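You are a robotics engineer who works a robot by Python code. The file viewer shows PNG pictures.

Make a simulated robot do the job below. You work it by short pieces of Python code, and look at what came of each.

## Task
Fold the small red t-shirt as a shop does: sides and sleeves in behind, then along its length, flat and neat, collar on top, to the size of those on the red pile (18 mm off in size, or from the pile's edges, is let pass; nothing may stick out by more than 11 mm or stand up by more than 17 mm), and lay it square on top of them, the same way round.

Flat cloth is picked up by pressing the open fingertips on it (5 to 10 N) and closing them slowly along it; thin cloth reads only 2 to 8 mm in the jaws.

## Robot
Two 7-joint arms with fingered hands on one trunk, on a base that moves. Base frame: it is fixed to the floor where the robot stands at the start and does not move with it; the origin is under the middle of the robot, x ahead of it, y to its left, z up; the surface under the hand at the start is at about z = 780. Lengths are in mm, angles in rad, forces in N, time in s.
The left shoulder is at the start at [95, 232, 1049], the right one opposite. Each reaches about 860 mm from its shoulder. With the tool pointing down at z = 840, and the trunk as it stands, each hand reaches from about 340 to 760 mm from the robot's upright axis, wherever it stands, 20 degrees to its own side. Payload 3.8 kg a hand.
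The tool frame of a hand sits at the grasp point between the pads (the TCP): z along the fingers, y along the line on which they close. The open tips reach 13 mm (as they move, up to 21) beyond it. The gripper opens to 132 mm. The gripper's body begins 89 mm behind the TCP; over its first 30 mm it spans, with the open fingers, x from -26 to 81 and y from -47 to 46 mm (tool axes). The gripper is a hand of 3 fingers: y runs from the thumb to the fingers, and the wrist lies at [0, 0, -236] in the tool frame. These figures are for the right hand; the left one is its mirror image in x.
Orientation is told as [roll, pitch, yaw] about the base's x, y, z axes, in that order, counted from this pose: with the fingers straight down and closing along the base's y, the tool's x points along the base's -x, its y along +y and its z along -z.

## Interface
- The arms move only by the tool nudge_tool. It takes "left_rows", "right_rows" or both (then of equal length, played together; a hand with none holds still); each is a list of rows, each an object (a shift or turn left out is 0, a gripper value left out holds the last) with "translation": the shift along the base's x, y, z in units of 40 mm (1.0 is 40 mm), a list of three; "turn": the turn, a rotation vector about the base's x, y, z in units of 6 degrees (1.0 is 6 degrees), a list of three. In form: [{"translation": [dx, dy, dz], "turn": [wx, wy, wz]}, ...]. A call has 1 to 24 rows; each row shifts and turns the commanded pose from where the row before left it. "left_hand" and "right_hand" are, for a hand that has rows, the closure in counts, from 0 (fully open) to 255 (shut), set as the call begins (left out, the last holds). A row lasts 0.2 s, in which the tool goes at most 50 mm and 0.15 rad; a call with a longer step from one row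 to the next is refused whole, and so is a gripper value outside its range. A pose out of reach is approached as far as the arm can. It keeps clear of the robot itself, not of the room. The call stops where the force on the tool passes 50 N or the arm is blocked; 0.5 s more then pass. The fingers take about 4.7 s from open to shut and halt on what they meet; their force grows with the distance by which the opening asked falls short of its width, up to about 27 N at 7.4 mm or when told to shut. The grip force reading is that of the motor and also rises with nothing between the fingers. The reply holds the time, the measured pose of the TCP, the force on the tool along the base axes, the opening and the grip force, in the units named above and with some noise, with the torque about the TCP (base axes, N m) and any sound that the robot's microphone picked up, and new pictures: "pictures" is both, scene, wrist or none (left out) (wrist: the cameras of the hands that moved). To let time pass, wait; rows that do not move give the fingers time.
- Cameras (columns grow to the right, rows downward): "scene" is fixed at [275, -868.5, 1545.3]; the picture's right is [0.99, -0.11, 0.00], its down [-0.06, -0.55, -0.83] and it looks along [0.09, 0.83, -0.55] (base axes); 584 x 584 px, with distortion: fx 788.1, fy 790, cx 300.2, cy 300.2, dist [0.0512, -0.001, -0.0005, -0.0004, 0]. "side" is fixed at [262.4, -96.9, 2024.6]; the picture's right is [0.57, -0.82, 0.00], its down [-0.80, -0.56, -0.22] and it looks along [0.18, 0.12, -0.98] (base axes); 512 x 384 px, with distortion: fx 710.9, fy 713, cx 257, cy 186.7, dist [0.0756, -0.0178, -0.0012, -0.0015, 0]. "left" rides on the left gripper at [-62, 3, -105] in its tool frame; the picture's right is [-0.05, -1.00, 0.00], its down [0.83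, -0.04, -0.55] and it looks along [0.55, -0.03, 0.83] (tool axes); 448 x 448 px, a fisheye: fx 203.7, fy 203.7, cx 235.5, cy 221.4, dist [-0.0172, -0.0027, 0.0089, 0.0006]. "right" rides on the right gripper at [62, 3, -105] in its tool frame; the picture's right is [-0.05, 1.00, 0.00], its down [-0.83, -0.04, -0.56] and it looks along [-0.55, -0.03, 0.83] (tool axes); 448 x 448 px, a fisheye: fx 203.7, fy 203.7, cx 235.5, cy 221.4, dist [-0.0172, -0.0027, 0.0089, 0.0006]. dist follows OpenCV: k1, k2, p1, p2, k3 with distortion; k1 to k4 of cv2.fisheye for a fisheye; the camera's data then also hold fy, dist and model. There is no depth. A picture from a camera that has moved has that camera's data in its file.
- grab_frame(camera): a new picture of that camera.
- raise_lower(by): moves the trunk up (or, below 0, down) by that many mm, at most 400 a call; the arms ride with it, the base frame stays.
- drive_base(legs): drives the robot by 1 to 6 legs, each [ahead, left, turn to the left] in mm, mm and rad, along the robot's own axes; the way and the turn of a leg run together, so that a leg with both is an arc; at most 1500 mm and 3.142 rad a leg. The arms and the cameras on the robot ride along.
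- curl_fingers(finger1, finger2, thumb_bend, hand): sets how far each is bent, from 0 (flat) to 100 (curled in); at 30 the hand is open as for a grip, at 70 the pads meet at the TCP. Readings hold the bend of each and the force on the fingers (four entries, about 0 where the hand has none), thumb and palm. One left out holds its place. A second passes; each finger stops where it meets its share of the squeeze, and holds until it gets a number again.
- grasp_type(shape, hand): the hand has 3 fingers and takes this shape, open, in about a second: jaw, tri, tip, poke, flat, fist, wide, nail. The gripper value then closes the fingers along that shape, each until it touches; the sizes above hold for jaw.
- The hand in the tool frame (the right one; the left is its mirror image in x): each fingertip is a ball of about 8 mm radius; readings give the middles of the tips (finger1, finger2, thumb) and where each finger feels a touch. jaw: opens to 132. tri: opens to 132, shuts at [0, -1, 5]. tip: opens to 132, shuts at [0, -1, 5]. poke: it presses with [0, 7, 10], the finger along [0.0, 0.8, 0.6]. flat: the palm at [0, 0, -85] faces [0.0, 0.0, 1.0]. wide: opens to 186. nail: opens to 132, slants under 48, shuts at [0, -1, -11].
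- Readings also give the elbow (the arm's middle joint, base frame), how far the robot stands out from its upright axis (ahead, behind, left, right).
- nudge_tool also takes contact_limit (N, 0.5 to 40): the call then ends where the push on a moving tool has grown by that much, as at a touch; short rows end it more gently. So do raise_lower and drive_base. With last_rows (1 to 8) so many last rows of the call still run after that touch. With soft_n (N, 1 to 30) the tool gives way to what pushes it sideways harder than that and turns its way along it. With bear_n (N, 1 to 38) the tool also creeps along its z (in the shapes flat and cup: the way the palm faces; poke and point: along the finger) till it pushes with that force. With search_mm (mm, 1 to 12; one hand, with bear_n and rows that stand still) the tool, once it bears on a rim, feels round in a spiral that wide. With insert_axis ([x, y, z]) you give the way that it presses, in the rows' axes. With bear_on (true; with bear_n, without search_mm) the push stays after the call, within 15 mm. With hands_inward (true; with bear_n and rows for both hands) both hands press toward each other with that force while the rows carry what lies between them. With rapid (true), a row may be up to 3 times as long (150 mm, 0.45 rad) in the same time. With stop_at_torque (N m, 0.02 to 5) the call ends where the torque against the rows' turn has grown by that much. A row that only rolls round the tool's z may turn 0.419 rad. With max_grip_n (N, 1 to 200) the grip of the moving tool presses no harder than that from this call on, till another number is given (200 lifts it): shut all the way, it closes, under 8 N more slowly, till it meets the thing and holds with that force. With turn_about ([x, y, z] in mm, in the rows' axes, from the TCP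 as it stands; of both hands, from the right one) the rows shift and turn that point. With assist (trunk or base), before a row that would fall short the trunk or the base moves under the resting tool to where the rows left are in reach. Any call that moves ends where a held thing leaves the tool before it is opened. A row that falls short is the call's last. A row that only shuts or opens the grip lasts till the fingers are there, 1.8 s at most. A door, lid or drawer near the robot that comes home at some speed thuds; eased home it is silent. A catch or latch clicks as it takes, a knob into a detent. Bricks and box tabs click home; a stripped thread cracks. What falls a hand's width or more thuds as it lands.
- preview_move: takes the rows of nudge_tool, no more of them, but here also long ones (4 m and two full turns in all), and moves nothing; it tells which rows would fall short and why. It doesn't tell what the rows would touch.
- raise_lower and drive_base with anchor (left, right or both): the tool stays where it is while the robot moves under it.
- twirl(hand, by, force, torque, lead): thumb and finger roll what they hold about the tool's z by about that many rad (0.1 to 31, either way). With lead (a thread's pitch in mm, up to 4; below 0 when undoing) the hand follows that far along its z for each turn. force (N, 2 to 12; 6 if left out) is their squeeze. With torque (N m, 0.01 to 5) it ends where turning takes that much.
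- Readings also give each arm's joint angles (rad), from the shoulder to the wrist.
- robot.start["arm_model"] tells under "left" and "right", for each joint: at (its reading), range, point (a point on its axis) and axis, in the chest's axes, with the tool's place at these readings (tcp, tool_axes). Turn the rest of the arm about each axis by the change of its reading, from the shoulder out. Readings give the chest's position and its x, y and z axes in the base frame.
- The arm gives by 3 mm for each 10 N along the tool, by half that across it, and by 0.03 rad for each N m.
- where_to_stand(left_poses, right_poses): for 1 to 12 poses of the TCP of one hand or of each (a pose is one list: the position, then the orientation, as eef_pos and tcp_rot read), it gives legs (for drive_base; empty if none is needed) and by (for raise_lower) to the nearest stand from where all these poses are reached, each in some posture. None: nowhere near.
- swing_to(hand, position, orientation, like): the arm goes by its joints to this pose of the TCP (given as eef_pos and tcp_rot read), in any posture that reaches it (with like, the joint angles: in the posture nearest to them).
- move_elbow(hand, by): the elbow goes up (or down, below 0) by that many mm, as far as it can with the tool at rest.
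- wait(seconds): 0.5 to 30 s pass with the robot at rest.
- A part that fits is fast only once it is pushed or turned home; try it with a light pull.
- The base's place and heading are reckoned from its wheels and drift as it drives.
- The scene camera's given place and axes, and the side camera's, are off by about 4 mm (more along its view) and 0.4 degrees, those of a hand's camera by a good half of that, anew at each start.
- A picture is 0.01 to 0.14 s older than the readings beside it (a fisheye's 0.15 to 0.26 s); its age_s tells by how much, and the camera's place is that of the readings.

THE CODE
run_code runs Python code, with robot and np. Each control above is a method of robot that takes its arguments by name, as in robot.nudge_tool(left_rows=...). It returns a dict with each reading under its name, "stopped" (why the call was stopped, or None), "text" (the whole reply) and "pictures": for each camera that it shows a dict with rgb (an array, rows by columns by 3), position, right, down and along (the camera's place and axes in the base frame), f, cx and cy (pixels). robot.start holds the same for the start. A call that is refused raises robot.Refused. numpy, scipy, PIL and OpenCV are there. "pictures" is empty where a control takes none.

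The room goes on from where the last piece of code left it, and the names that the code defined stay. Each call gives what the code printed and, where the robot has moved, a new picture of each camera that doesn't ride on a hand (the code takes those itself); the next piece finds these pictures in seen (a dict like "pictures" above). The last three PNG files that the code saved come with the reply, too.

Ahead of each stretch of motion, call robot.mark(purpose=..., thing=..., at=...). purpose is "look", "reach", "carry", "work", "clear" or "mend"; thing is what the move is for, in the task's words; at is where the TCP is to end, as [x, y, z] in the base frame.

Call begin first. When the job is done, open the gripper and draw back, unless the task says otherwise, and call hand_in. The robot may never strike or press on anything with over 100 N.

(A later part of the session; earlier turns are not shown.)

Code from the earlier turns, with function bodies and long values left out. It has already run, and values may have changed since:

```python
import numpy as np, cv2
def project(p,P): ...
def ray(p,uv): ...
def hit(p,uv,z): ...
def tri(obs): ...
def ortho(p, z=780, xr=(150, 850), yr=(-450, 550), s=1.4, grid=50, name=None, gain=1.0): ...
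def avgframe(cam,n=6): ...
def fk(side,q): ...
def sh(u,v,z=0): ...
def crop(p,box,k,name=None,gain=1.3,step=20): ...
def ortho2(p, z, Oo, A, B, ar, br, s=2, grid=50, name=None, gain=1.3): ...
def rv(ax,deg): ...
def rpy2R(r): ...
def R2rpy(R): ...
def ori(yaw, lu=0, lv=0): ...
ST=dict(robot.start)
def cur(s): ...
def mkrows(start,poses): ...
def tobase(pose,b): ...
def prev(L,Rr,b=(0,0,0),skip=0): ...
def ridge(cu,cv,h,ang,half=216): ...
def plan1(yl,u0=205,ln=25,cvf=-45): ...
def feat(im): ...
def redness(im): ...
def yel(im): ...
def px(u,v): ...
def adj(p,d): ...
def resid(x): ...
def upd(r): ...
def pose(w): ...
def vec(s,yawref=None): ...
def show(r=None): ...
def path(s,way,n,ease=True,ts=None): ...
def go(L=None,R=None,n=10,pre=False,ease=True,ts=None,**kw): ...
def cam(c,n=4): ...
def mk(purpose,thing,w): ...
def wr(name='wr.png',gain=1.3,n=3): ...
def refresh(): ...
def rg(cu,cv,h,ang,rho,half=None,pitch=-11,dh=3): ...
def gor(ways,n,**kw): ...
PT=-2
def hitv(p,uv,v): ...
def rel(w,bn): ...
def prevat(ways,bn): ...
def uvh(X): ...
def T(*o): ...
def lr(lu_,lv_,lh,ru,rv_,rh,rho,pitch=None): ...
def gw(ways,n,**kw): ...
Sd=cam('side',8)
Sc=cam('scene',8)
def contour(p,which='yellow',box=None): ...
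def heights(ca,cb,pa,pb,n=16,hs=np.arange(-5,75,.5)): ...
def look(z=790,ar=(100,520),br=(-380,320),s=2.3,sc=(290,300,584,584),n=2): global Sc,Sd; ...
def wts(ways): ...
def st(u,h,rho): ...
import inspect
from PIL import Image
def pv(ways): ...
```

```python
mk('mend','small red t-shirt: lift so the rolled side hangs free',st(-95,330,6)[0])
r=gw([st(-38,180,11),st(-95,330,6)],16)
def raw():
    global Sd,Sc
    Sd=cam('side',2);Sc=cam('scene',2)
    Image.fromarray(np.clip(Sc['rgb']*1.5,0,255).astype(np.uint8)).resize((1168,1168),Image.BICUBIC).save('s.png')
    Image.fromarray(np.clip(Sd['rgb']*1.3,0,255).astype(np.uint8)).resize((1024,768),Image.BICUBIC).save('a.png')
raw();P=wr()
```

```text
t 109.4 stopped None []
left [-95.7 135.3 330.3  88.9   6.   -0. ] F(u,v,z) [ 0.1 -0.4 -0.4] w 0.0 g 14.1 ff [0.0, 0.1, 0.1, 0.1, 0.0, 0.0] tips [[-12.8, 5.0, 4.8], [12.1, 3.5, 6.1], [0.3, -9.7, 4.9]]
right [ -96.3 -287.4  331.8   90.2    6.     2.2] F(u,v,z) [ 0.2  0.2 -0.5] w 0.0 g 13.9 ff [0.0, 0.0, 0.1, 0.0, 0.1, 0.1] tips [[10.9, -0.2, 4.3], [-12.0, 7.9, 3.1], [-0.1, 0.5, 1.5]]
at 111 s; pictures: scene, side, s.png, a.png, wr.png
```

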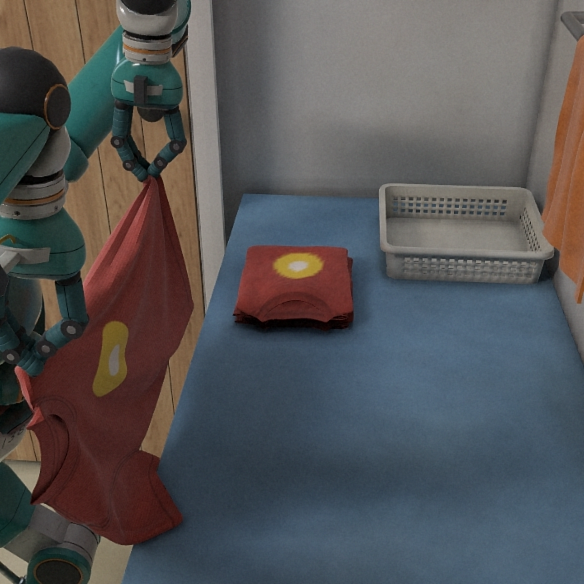

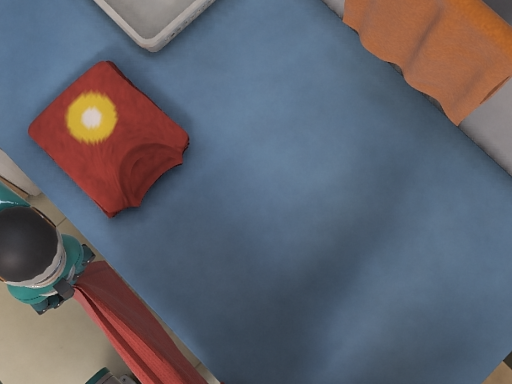

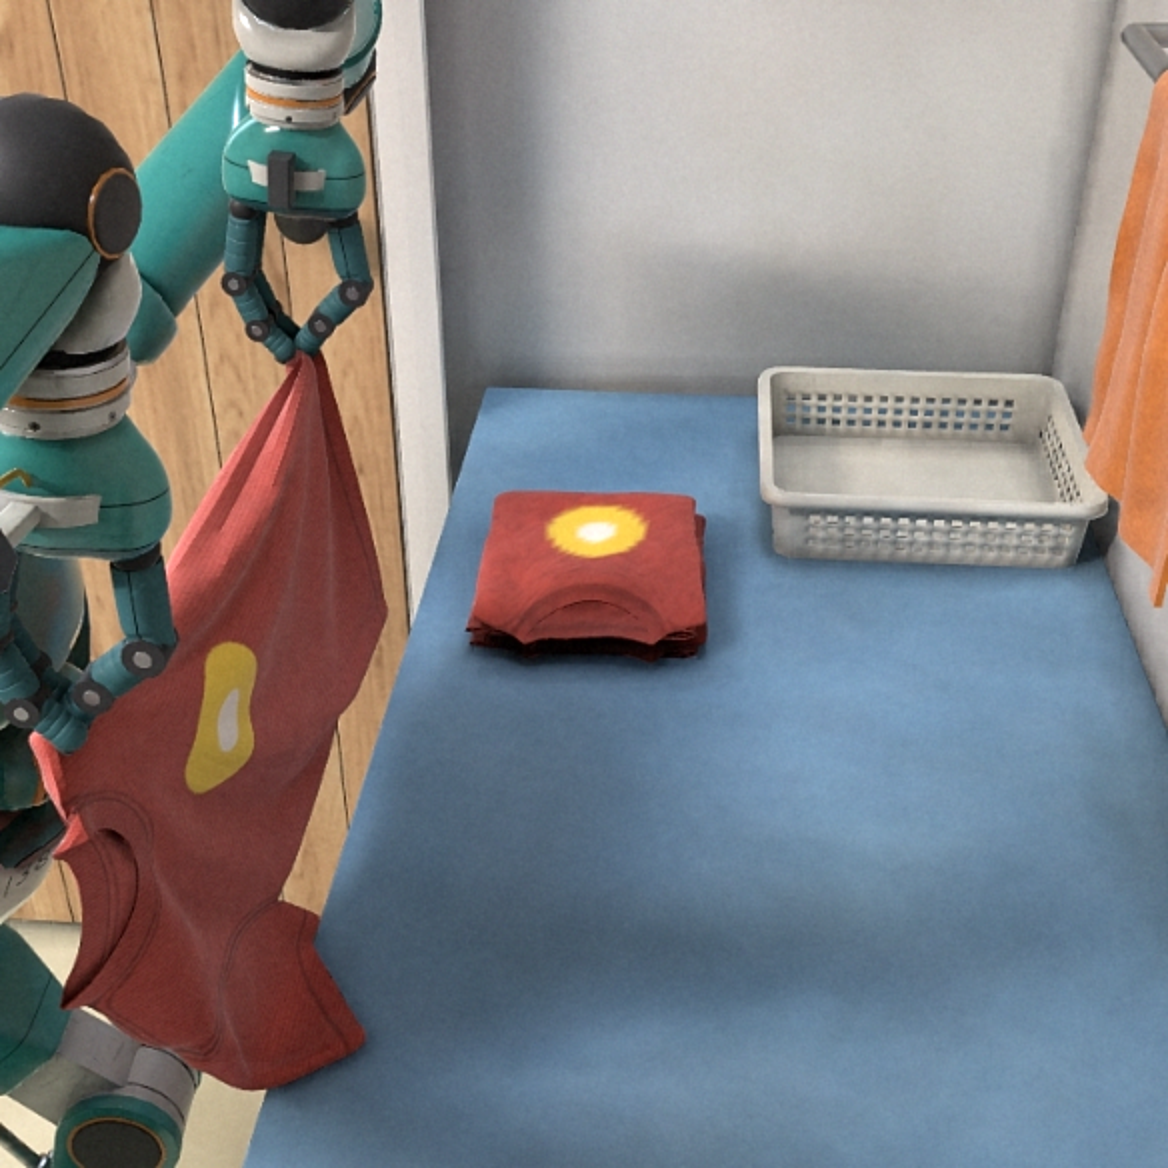

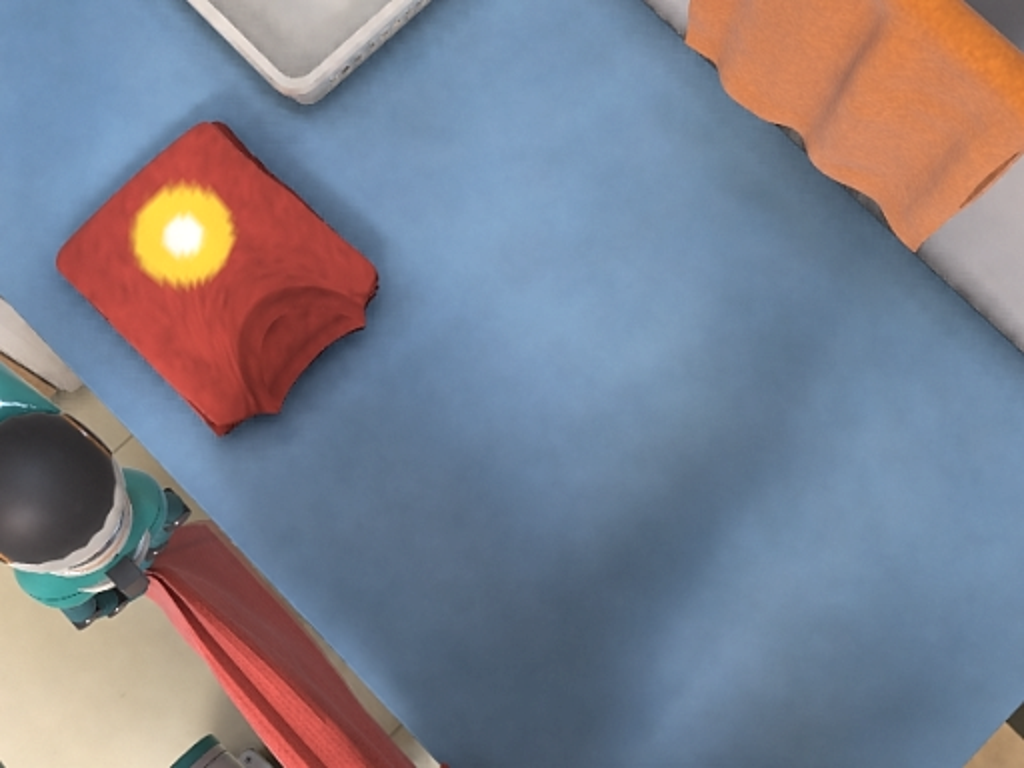

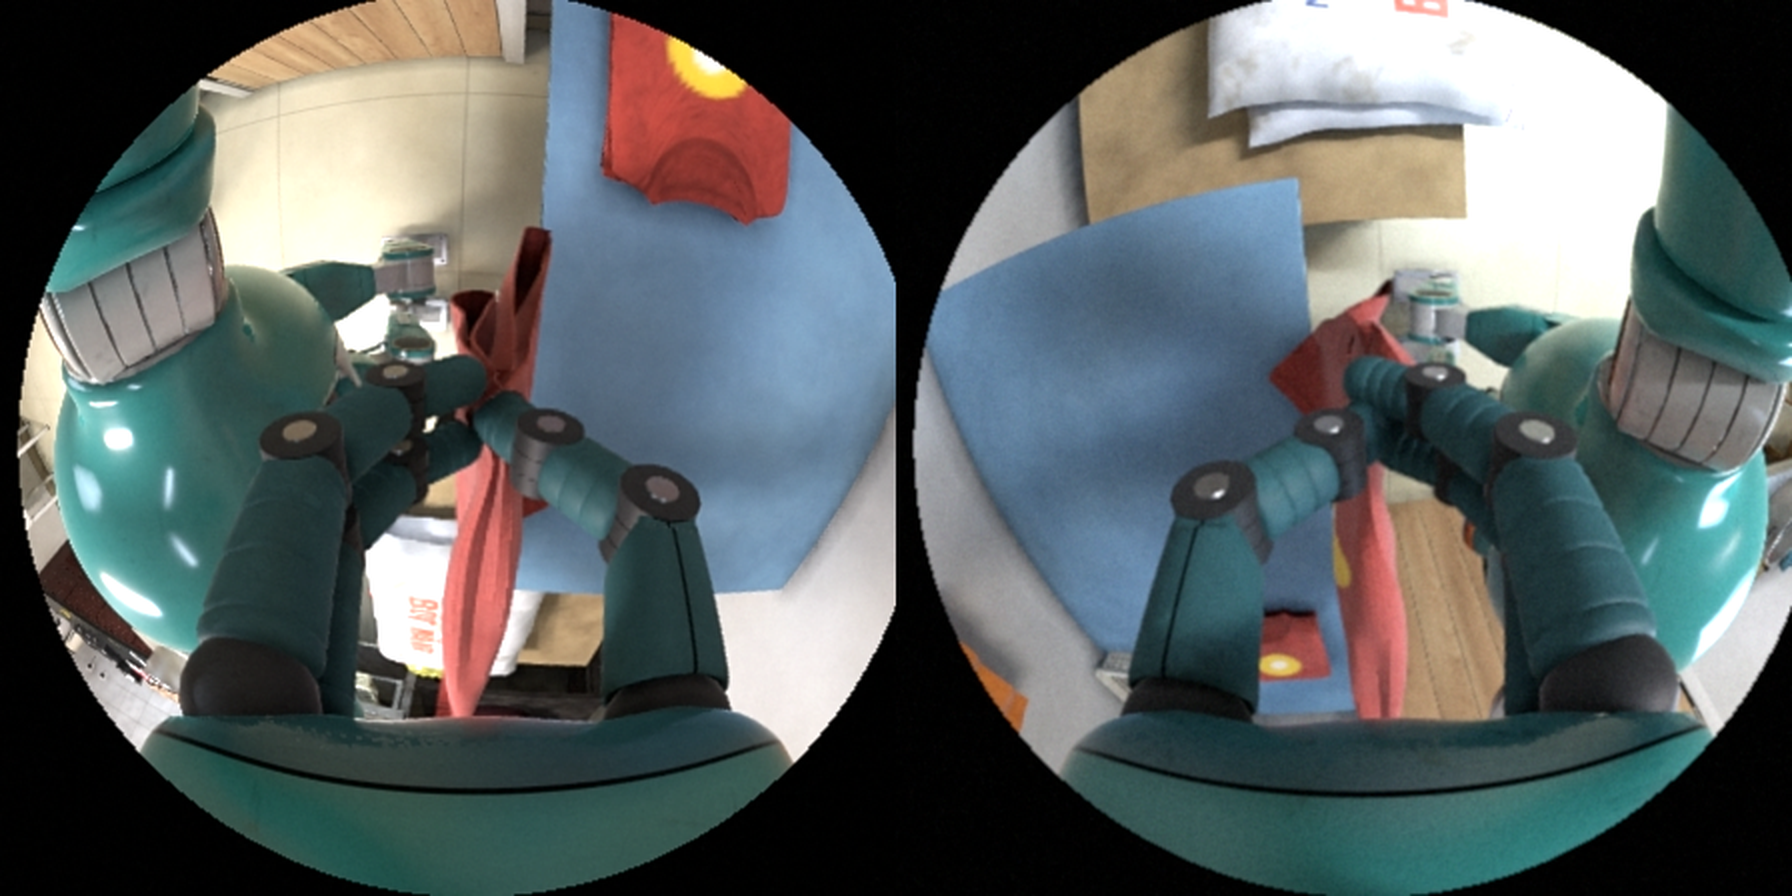

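```python
mk('mend','small red t-shirt: lower it in front of the table edge',st(-107,185,16)[0])
r=gw([st(-112,270,11),st(-107,185,16)],8)
raw();P=wr()
```

```text
t 112.7 stopped None []
left [-106.8  135.4  184.1   88.9   15.8   -0.1] F(u,v,z) [-0.  -0.3  0.1] w 0.0 g 13.6 ff [0.0, 0.0, 0.0, 0.0, 0.1, 0.0] tips [[-12.8, 5.0, 4.8], [12.1, 3.5, 6.1], [0.3, -9.7, 4.9]]
right [-107.4 -286.8  186.6   89.8   15.9    2. ] F(u,v,z) [ 0.   0.3 -0.4] w 0.0 g 13.8 ff [0.0, 0.0, 0.1, 0.0, 0.0, 0.0] tips [[10.9, -0.2, 4.3], [-12.0, 7.9, 3.1], [-0.1, 0.5, 1.5]]
at 114 s; pictures: scene, side, s.png, a.png, wr.png
```

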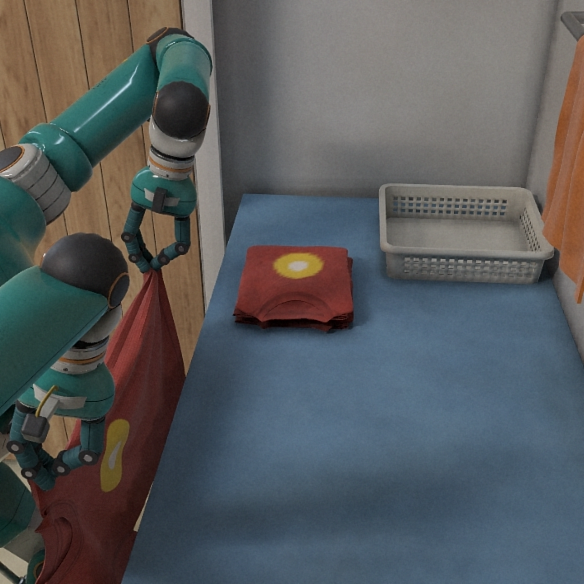

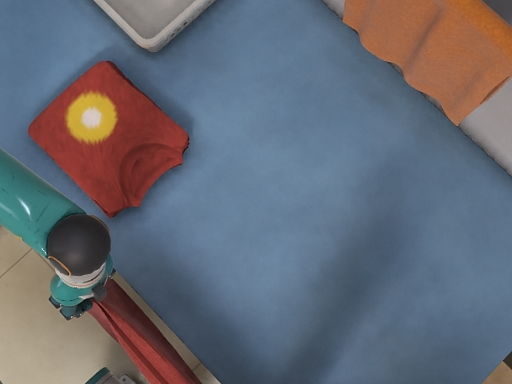

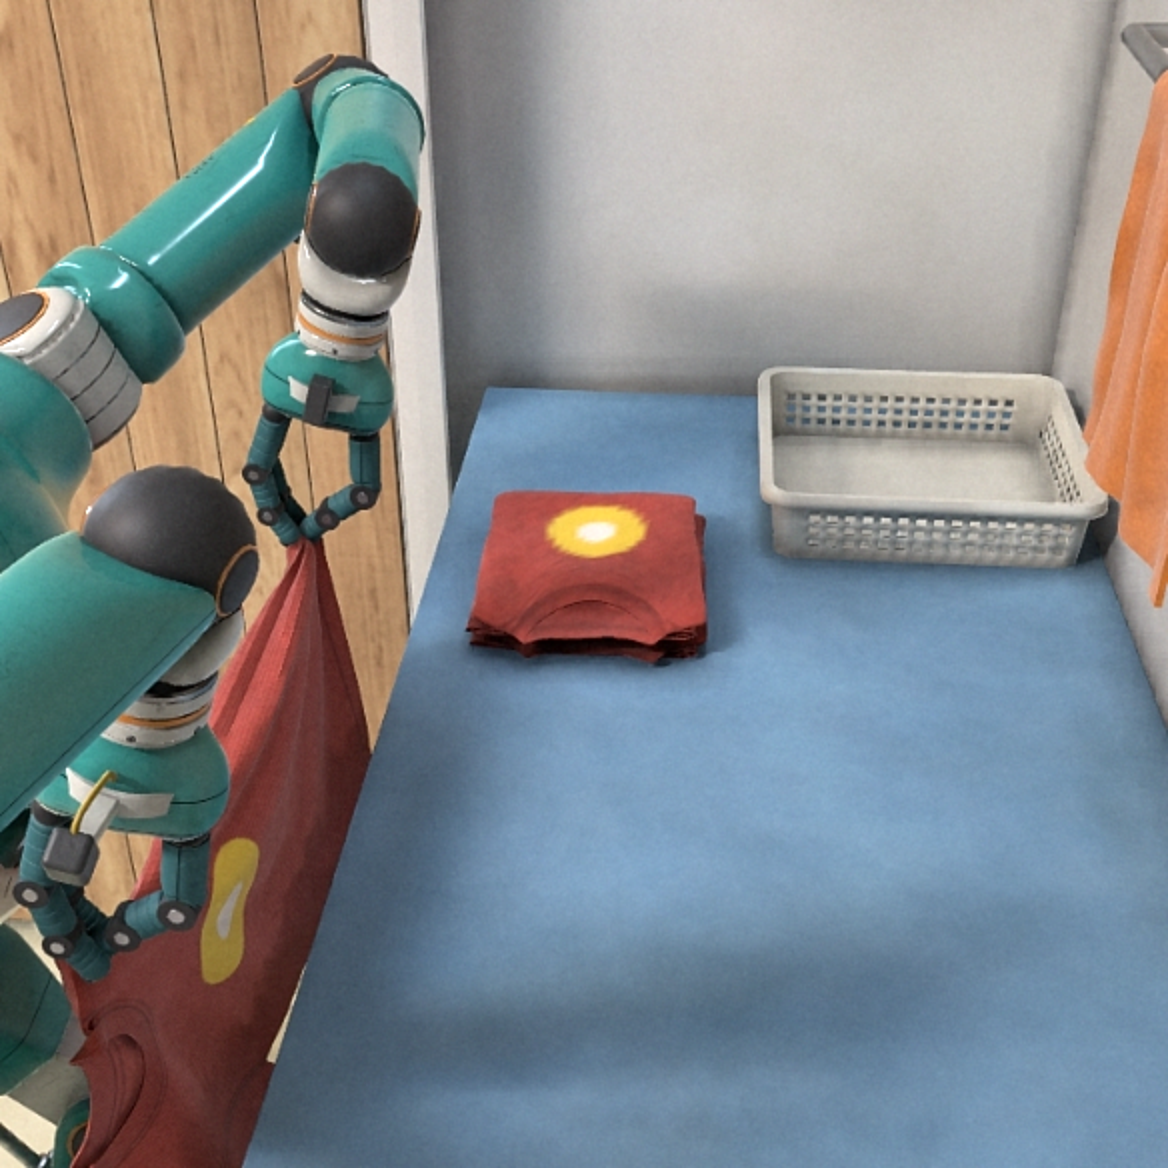

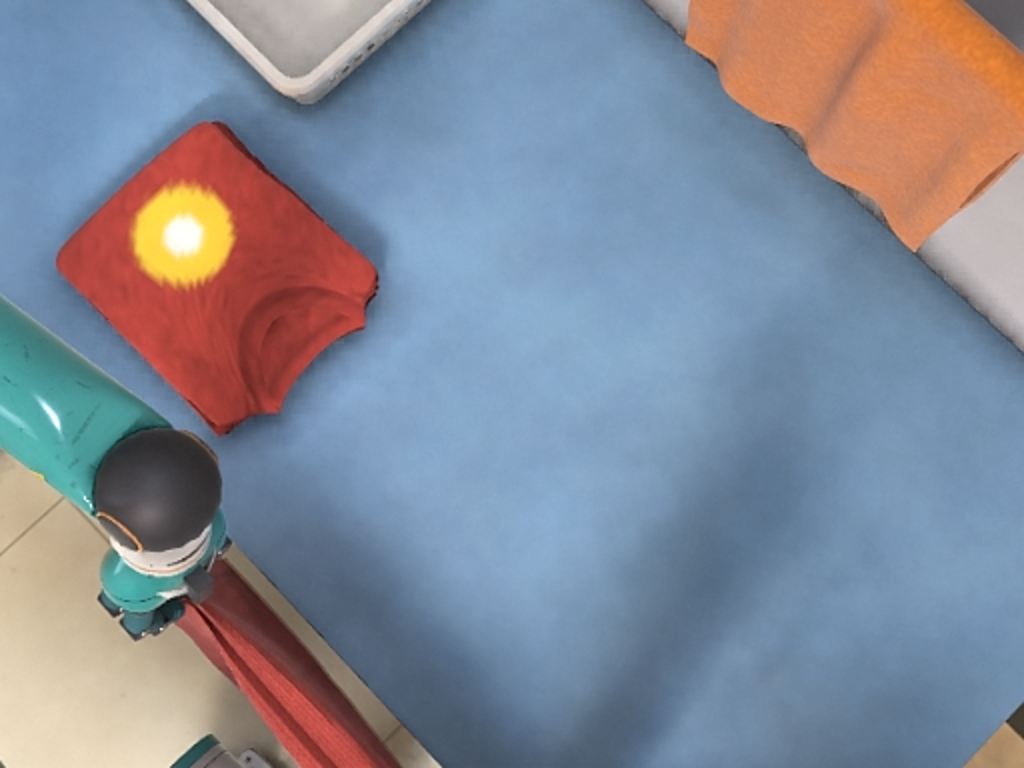

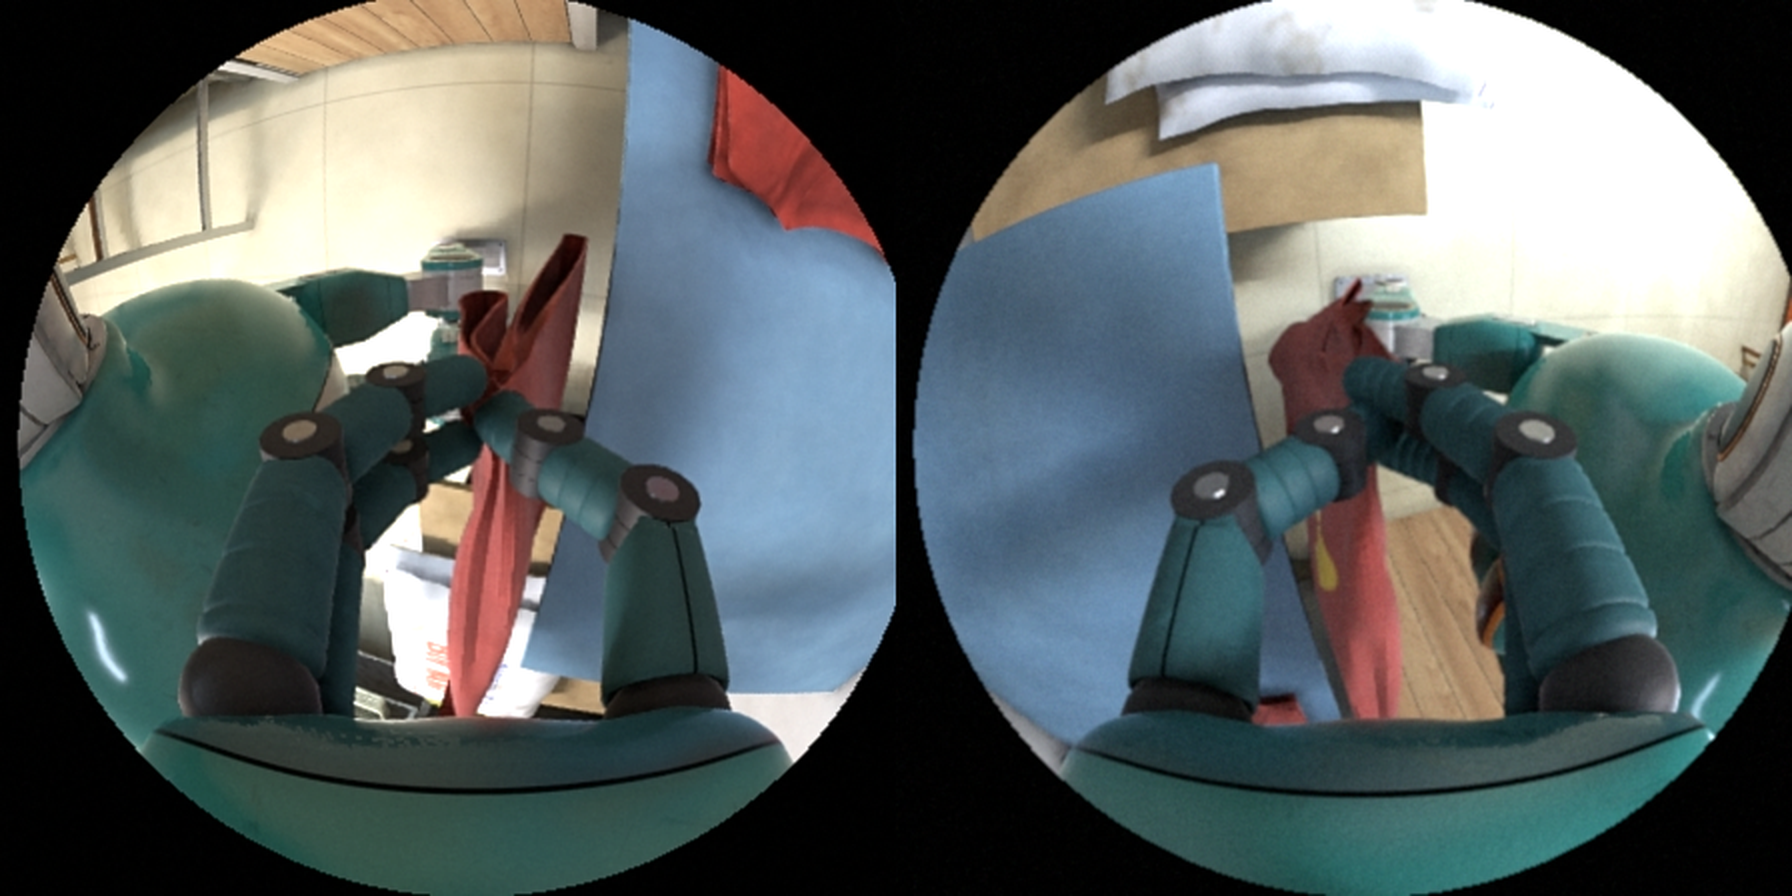

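```python
mk('work','small red t-shirt: draw it over the edge, face down',st(200,36,2)[0])
r=gw([st(-82,122,18),st(-22,72,14),st(80,47,8),st(200,36,2)],22)
raw();P=wr()
```

```text
t 118.7 stopped None []
left [200.  135.4  36.7  89.    1.9   0.1] F(u,v,z) [-0.3 -0.1  0.4] w 0.0 g 13.9 ff [0.0, 0.1, 0.1, 0.0, 0.0, 0.0] tips [[-12.8, 5.0, 4.8], [12.1, 3.5, 6.1], [0.3, -9.7, 4.9]]
right [ 201.1 -286.9   38.2   89.9    1.7    2.1] F(u,v,z) [-0.1  0.3 -0.4] w 0.0 g 13.7 ff [0.0, 0.0, 0.0, 0.1, 0.1, 0.0] tips [[10.9, -0.2, 4.3], [-12.0, 7.9, 3.1], [-0.1, 0.5, 1.5]]
at 119 s; pictures: scene, side, s.png, a.png, wr.png
```

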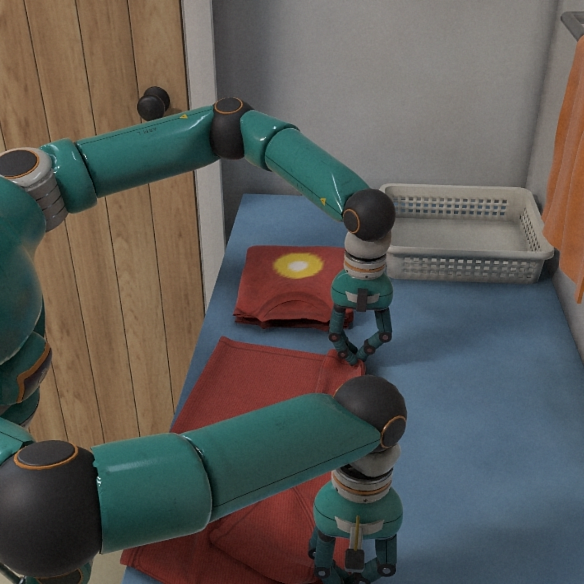

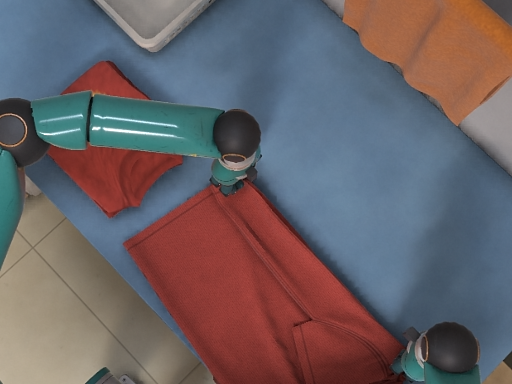

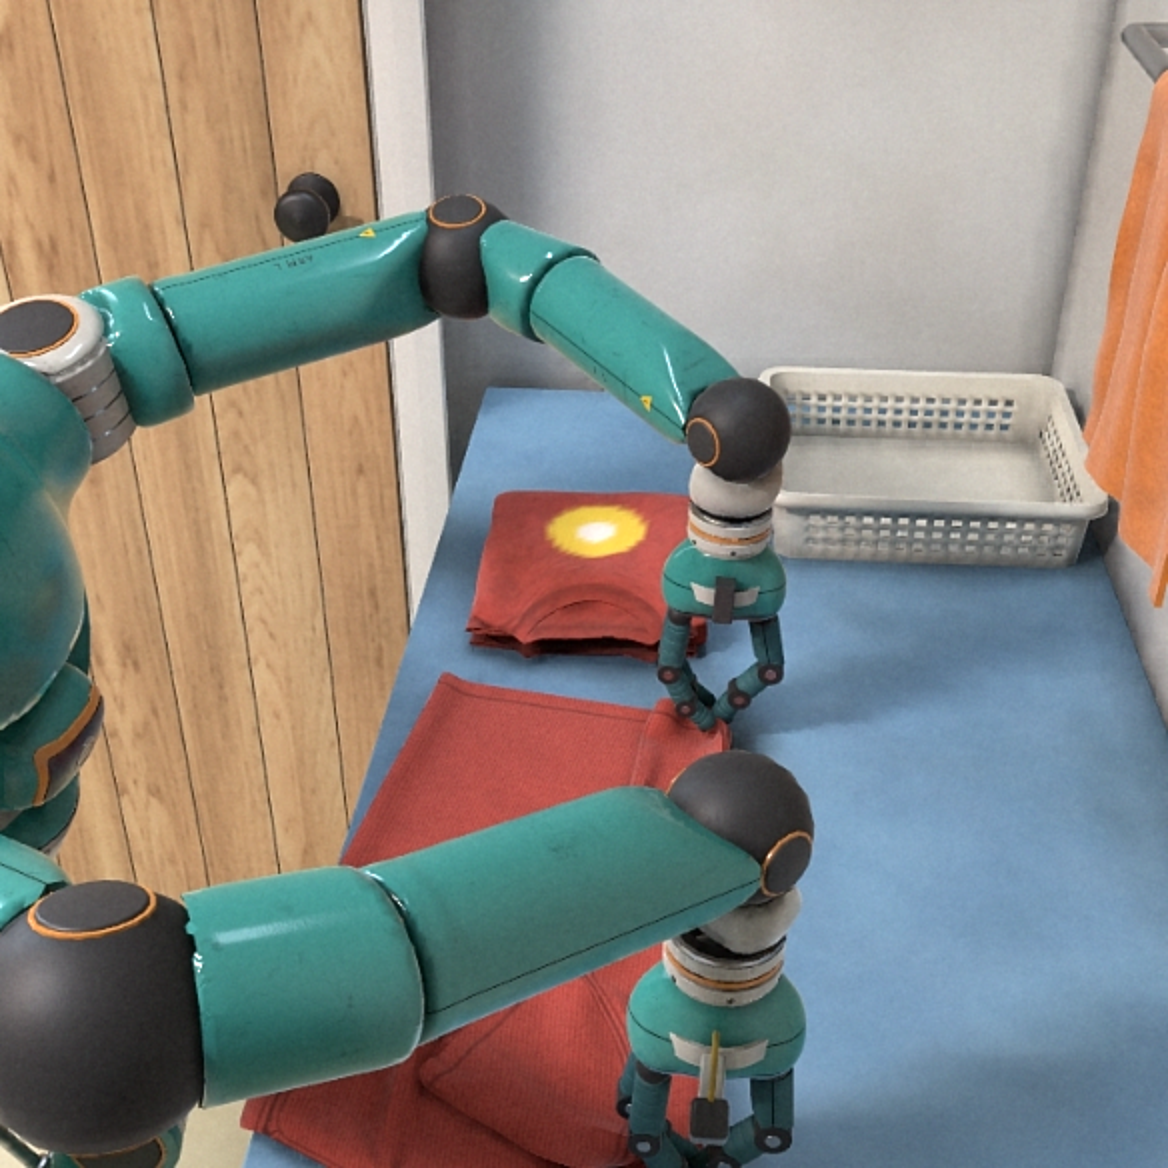

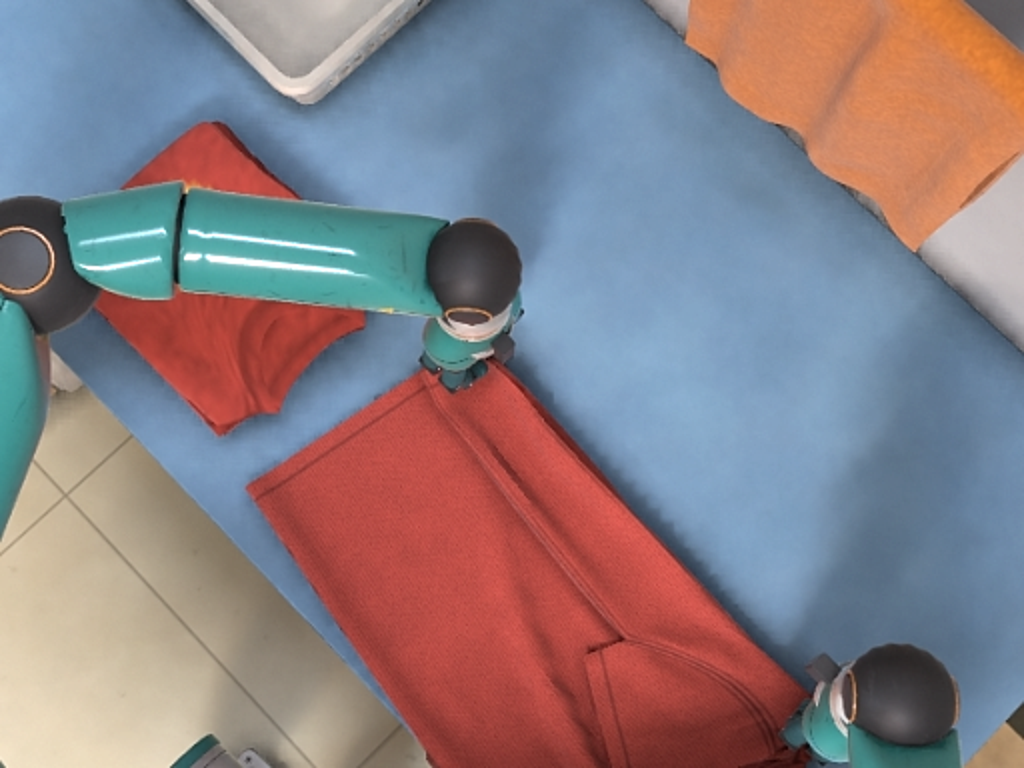

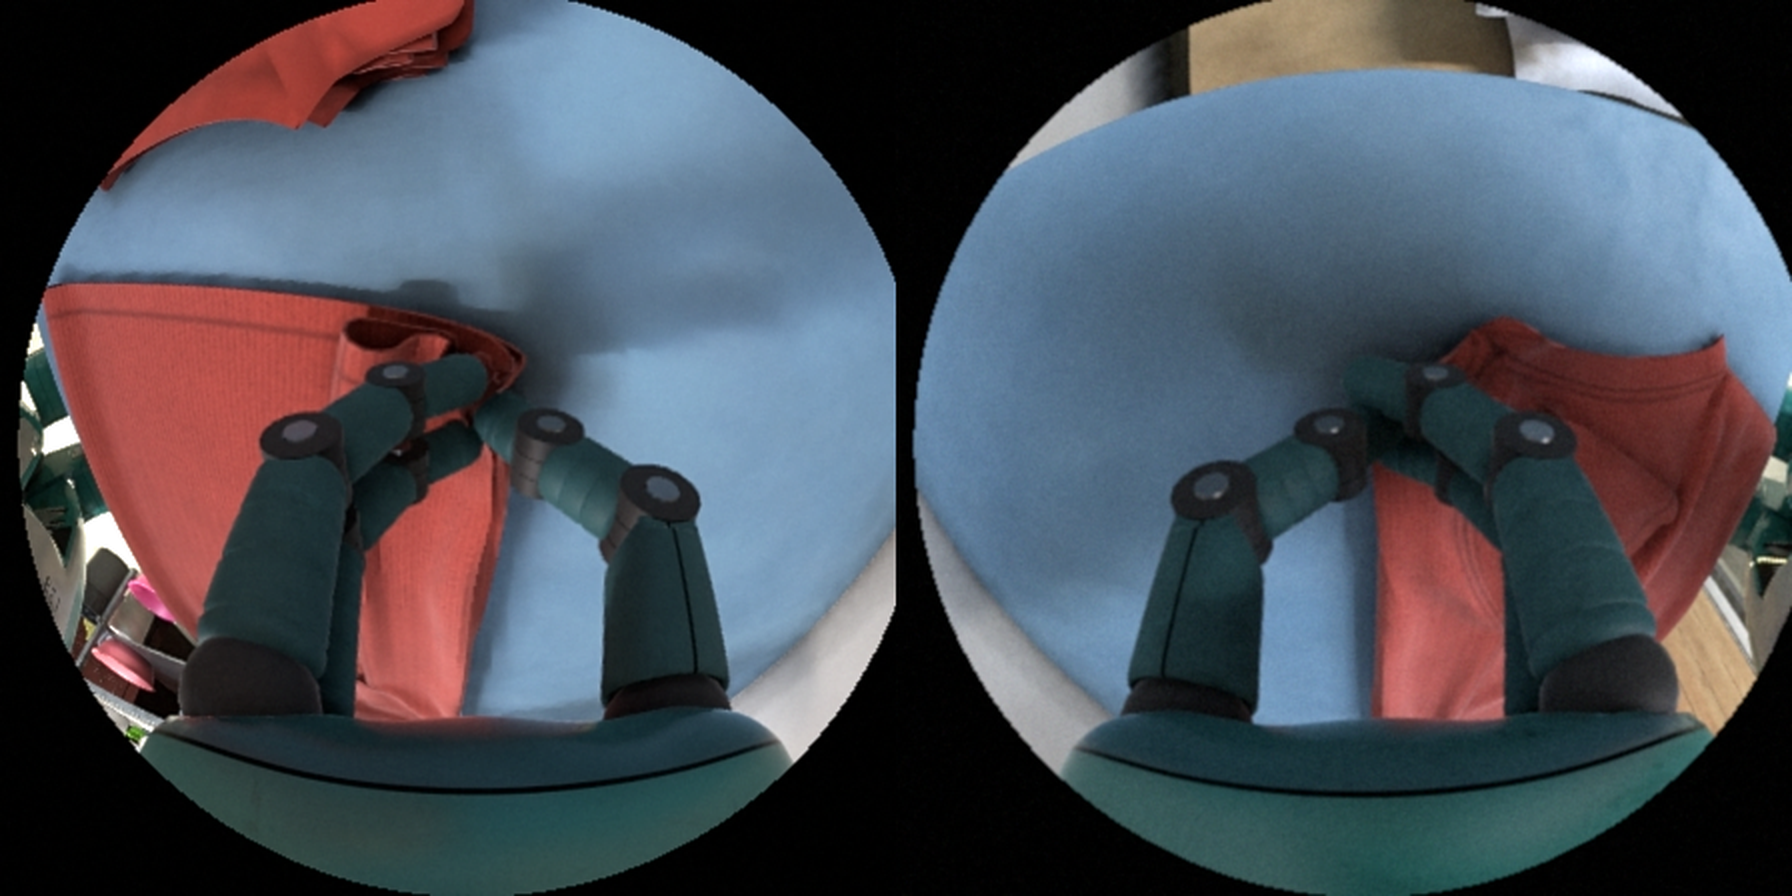

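```python
look(z=784,ar=(-100,320),br=(-380,260),s=2.3,sc=(100,300,400,584))
```

```text
at 119 s; pictures: a.png, s.png
```

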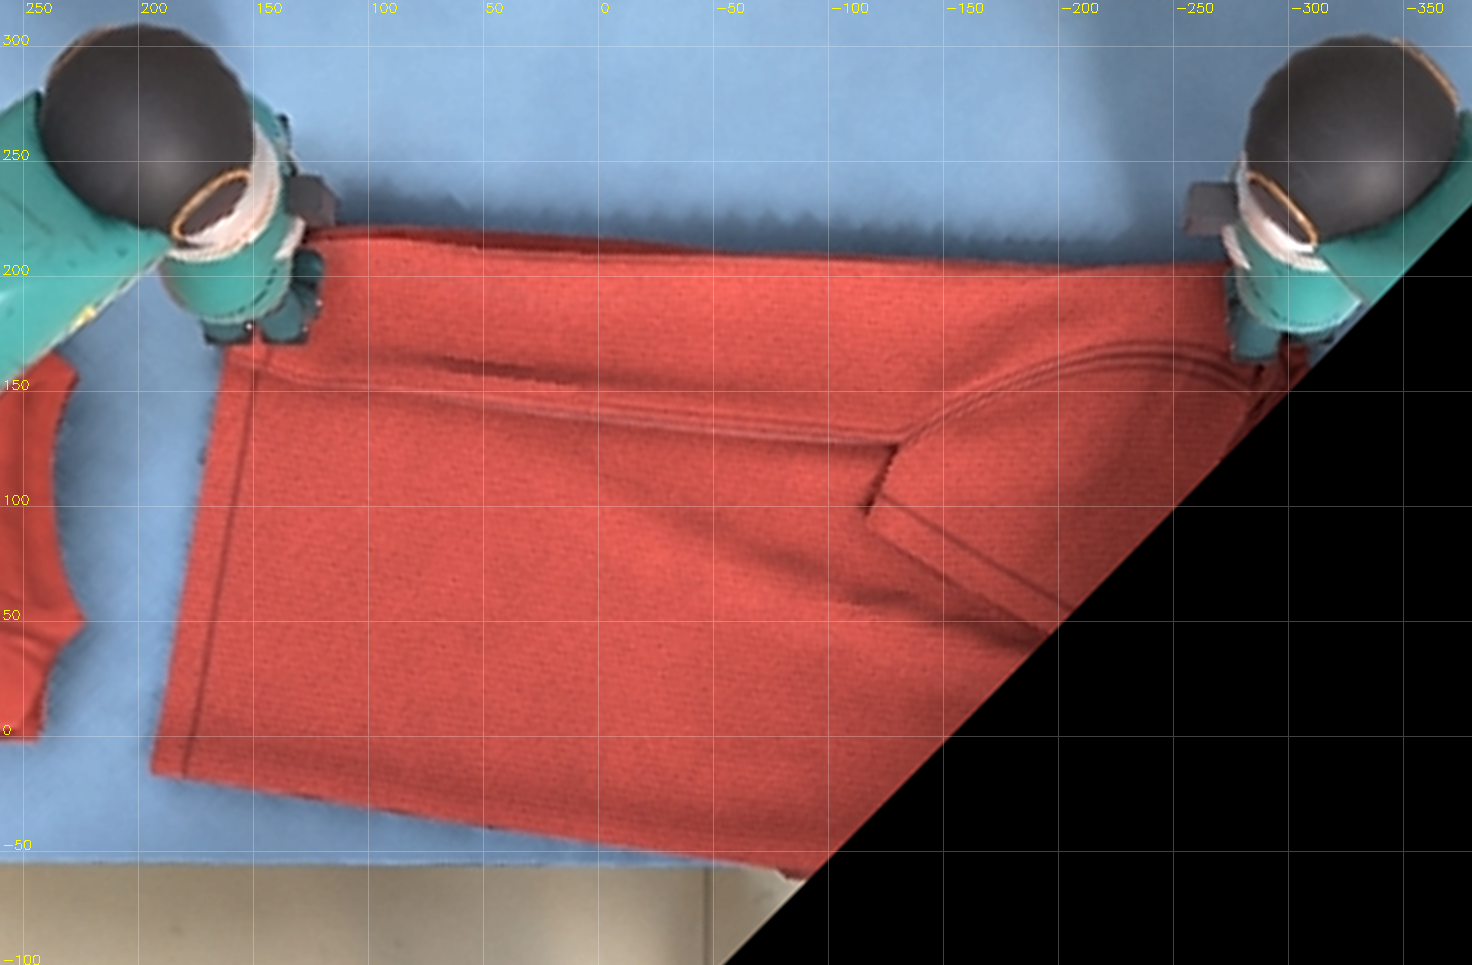

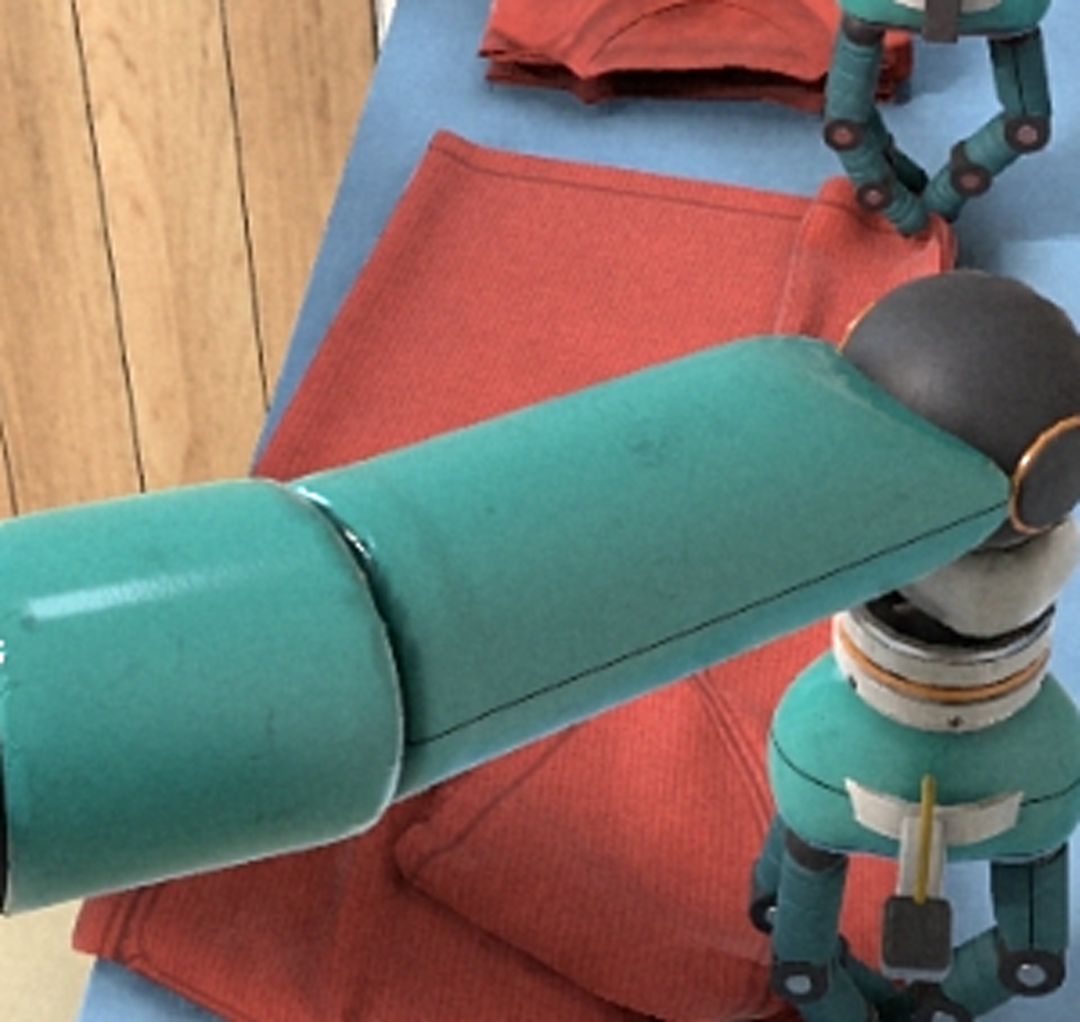

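```python
def lr2(l,r,rl,rr):
    a=lr(*l,*r,rl)[0];b=lr(*l,*r,rr)[1];return (a,b)
w2=[lr2((245,137,30),(280,-283.5,32),2,-3),lr2((290,139,25),(350,-278.5,26),2,-9)]
print(np.round(w2,1));pv(w2)
mk('work','small red t-shirt: drag it square onto the table',w2[-1][1])
r=gw(w2,12)
look(z=784,ar=(-80,440),br=(-400,260),s=2.3,sc=(130,300,480,584));P=wr()
```

```text
[[[ 245.   137.    30.    93.8    2.     0.2]
  [ 280.  -283.5   32.    94.8   -3.2    1.7]]

 [[ 290.   139.    25.    97.2    2.     0.3]
  [ 350.  -278.5   26.    98.2   -9.2    0.7]]]
['every row is in reach']
t 121.9 stopped None []
left [289.7 139.6  25.8  97.1   2.3   0.2] F(u,v,z) [-0.5 -0.2  1.3] w 0.0 g 14.1 ff [0.0, 0.0, 0.0, 0.0, 0.0, 0.0] tips [[-12.8, 5.0, 4.8], [12.1, 3.5, 6.1], [0.3, -9.7, 4.9]]
right [ 349.1 -278.1   25.4   98.3   -8.9    0.6] F(u,v,z) [-0.1  0.5  0. ] w 0.0 g 13.6 ff [0.1, 0.1, 0.1, 0.1, 0.1, 0.1] tips [[10.9, -0.2, 4.3], [-12.0, 7.9, 3.1], [-0.1, 0.5, 1.5]]
at 122 s; pictures: scene, side, a.png, s.png, wr.png
```

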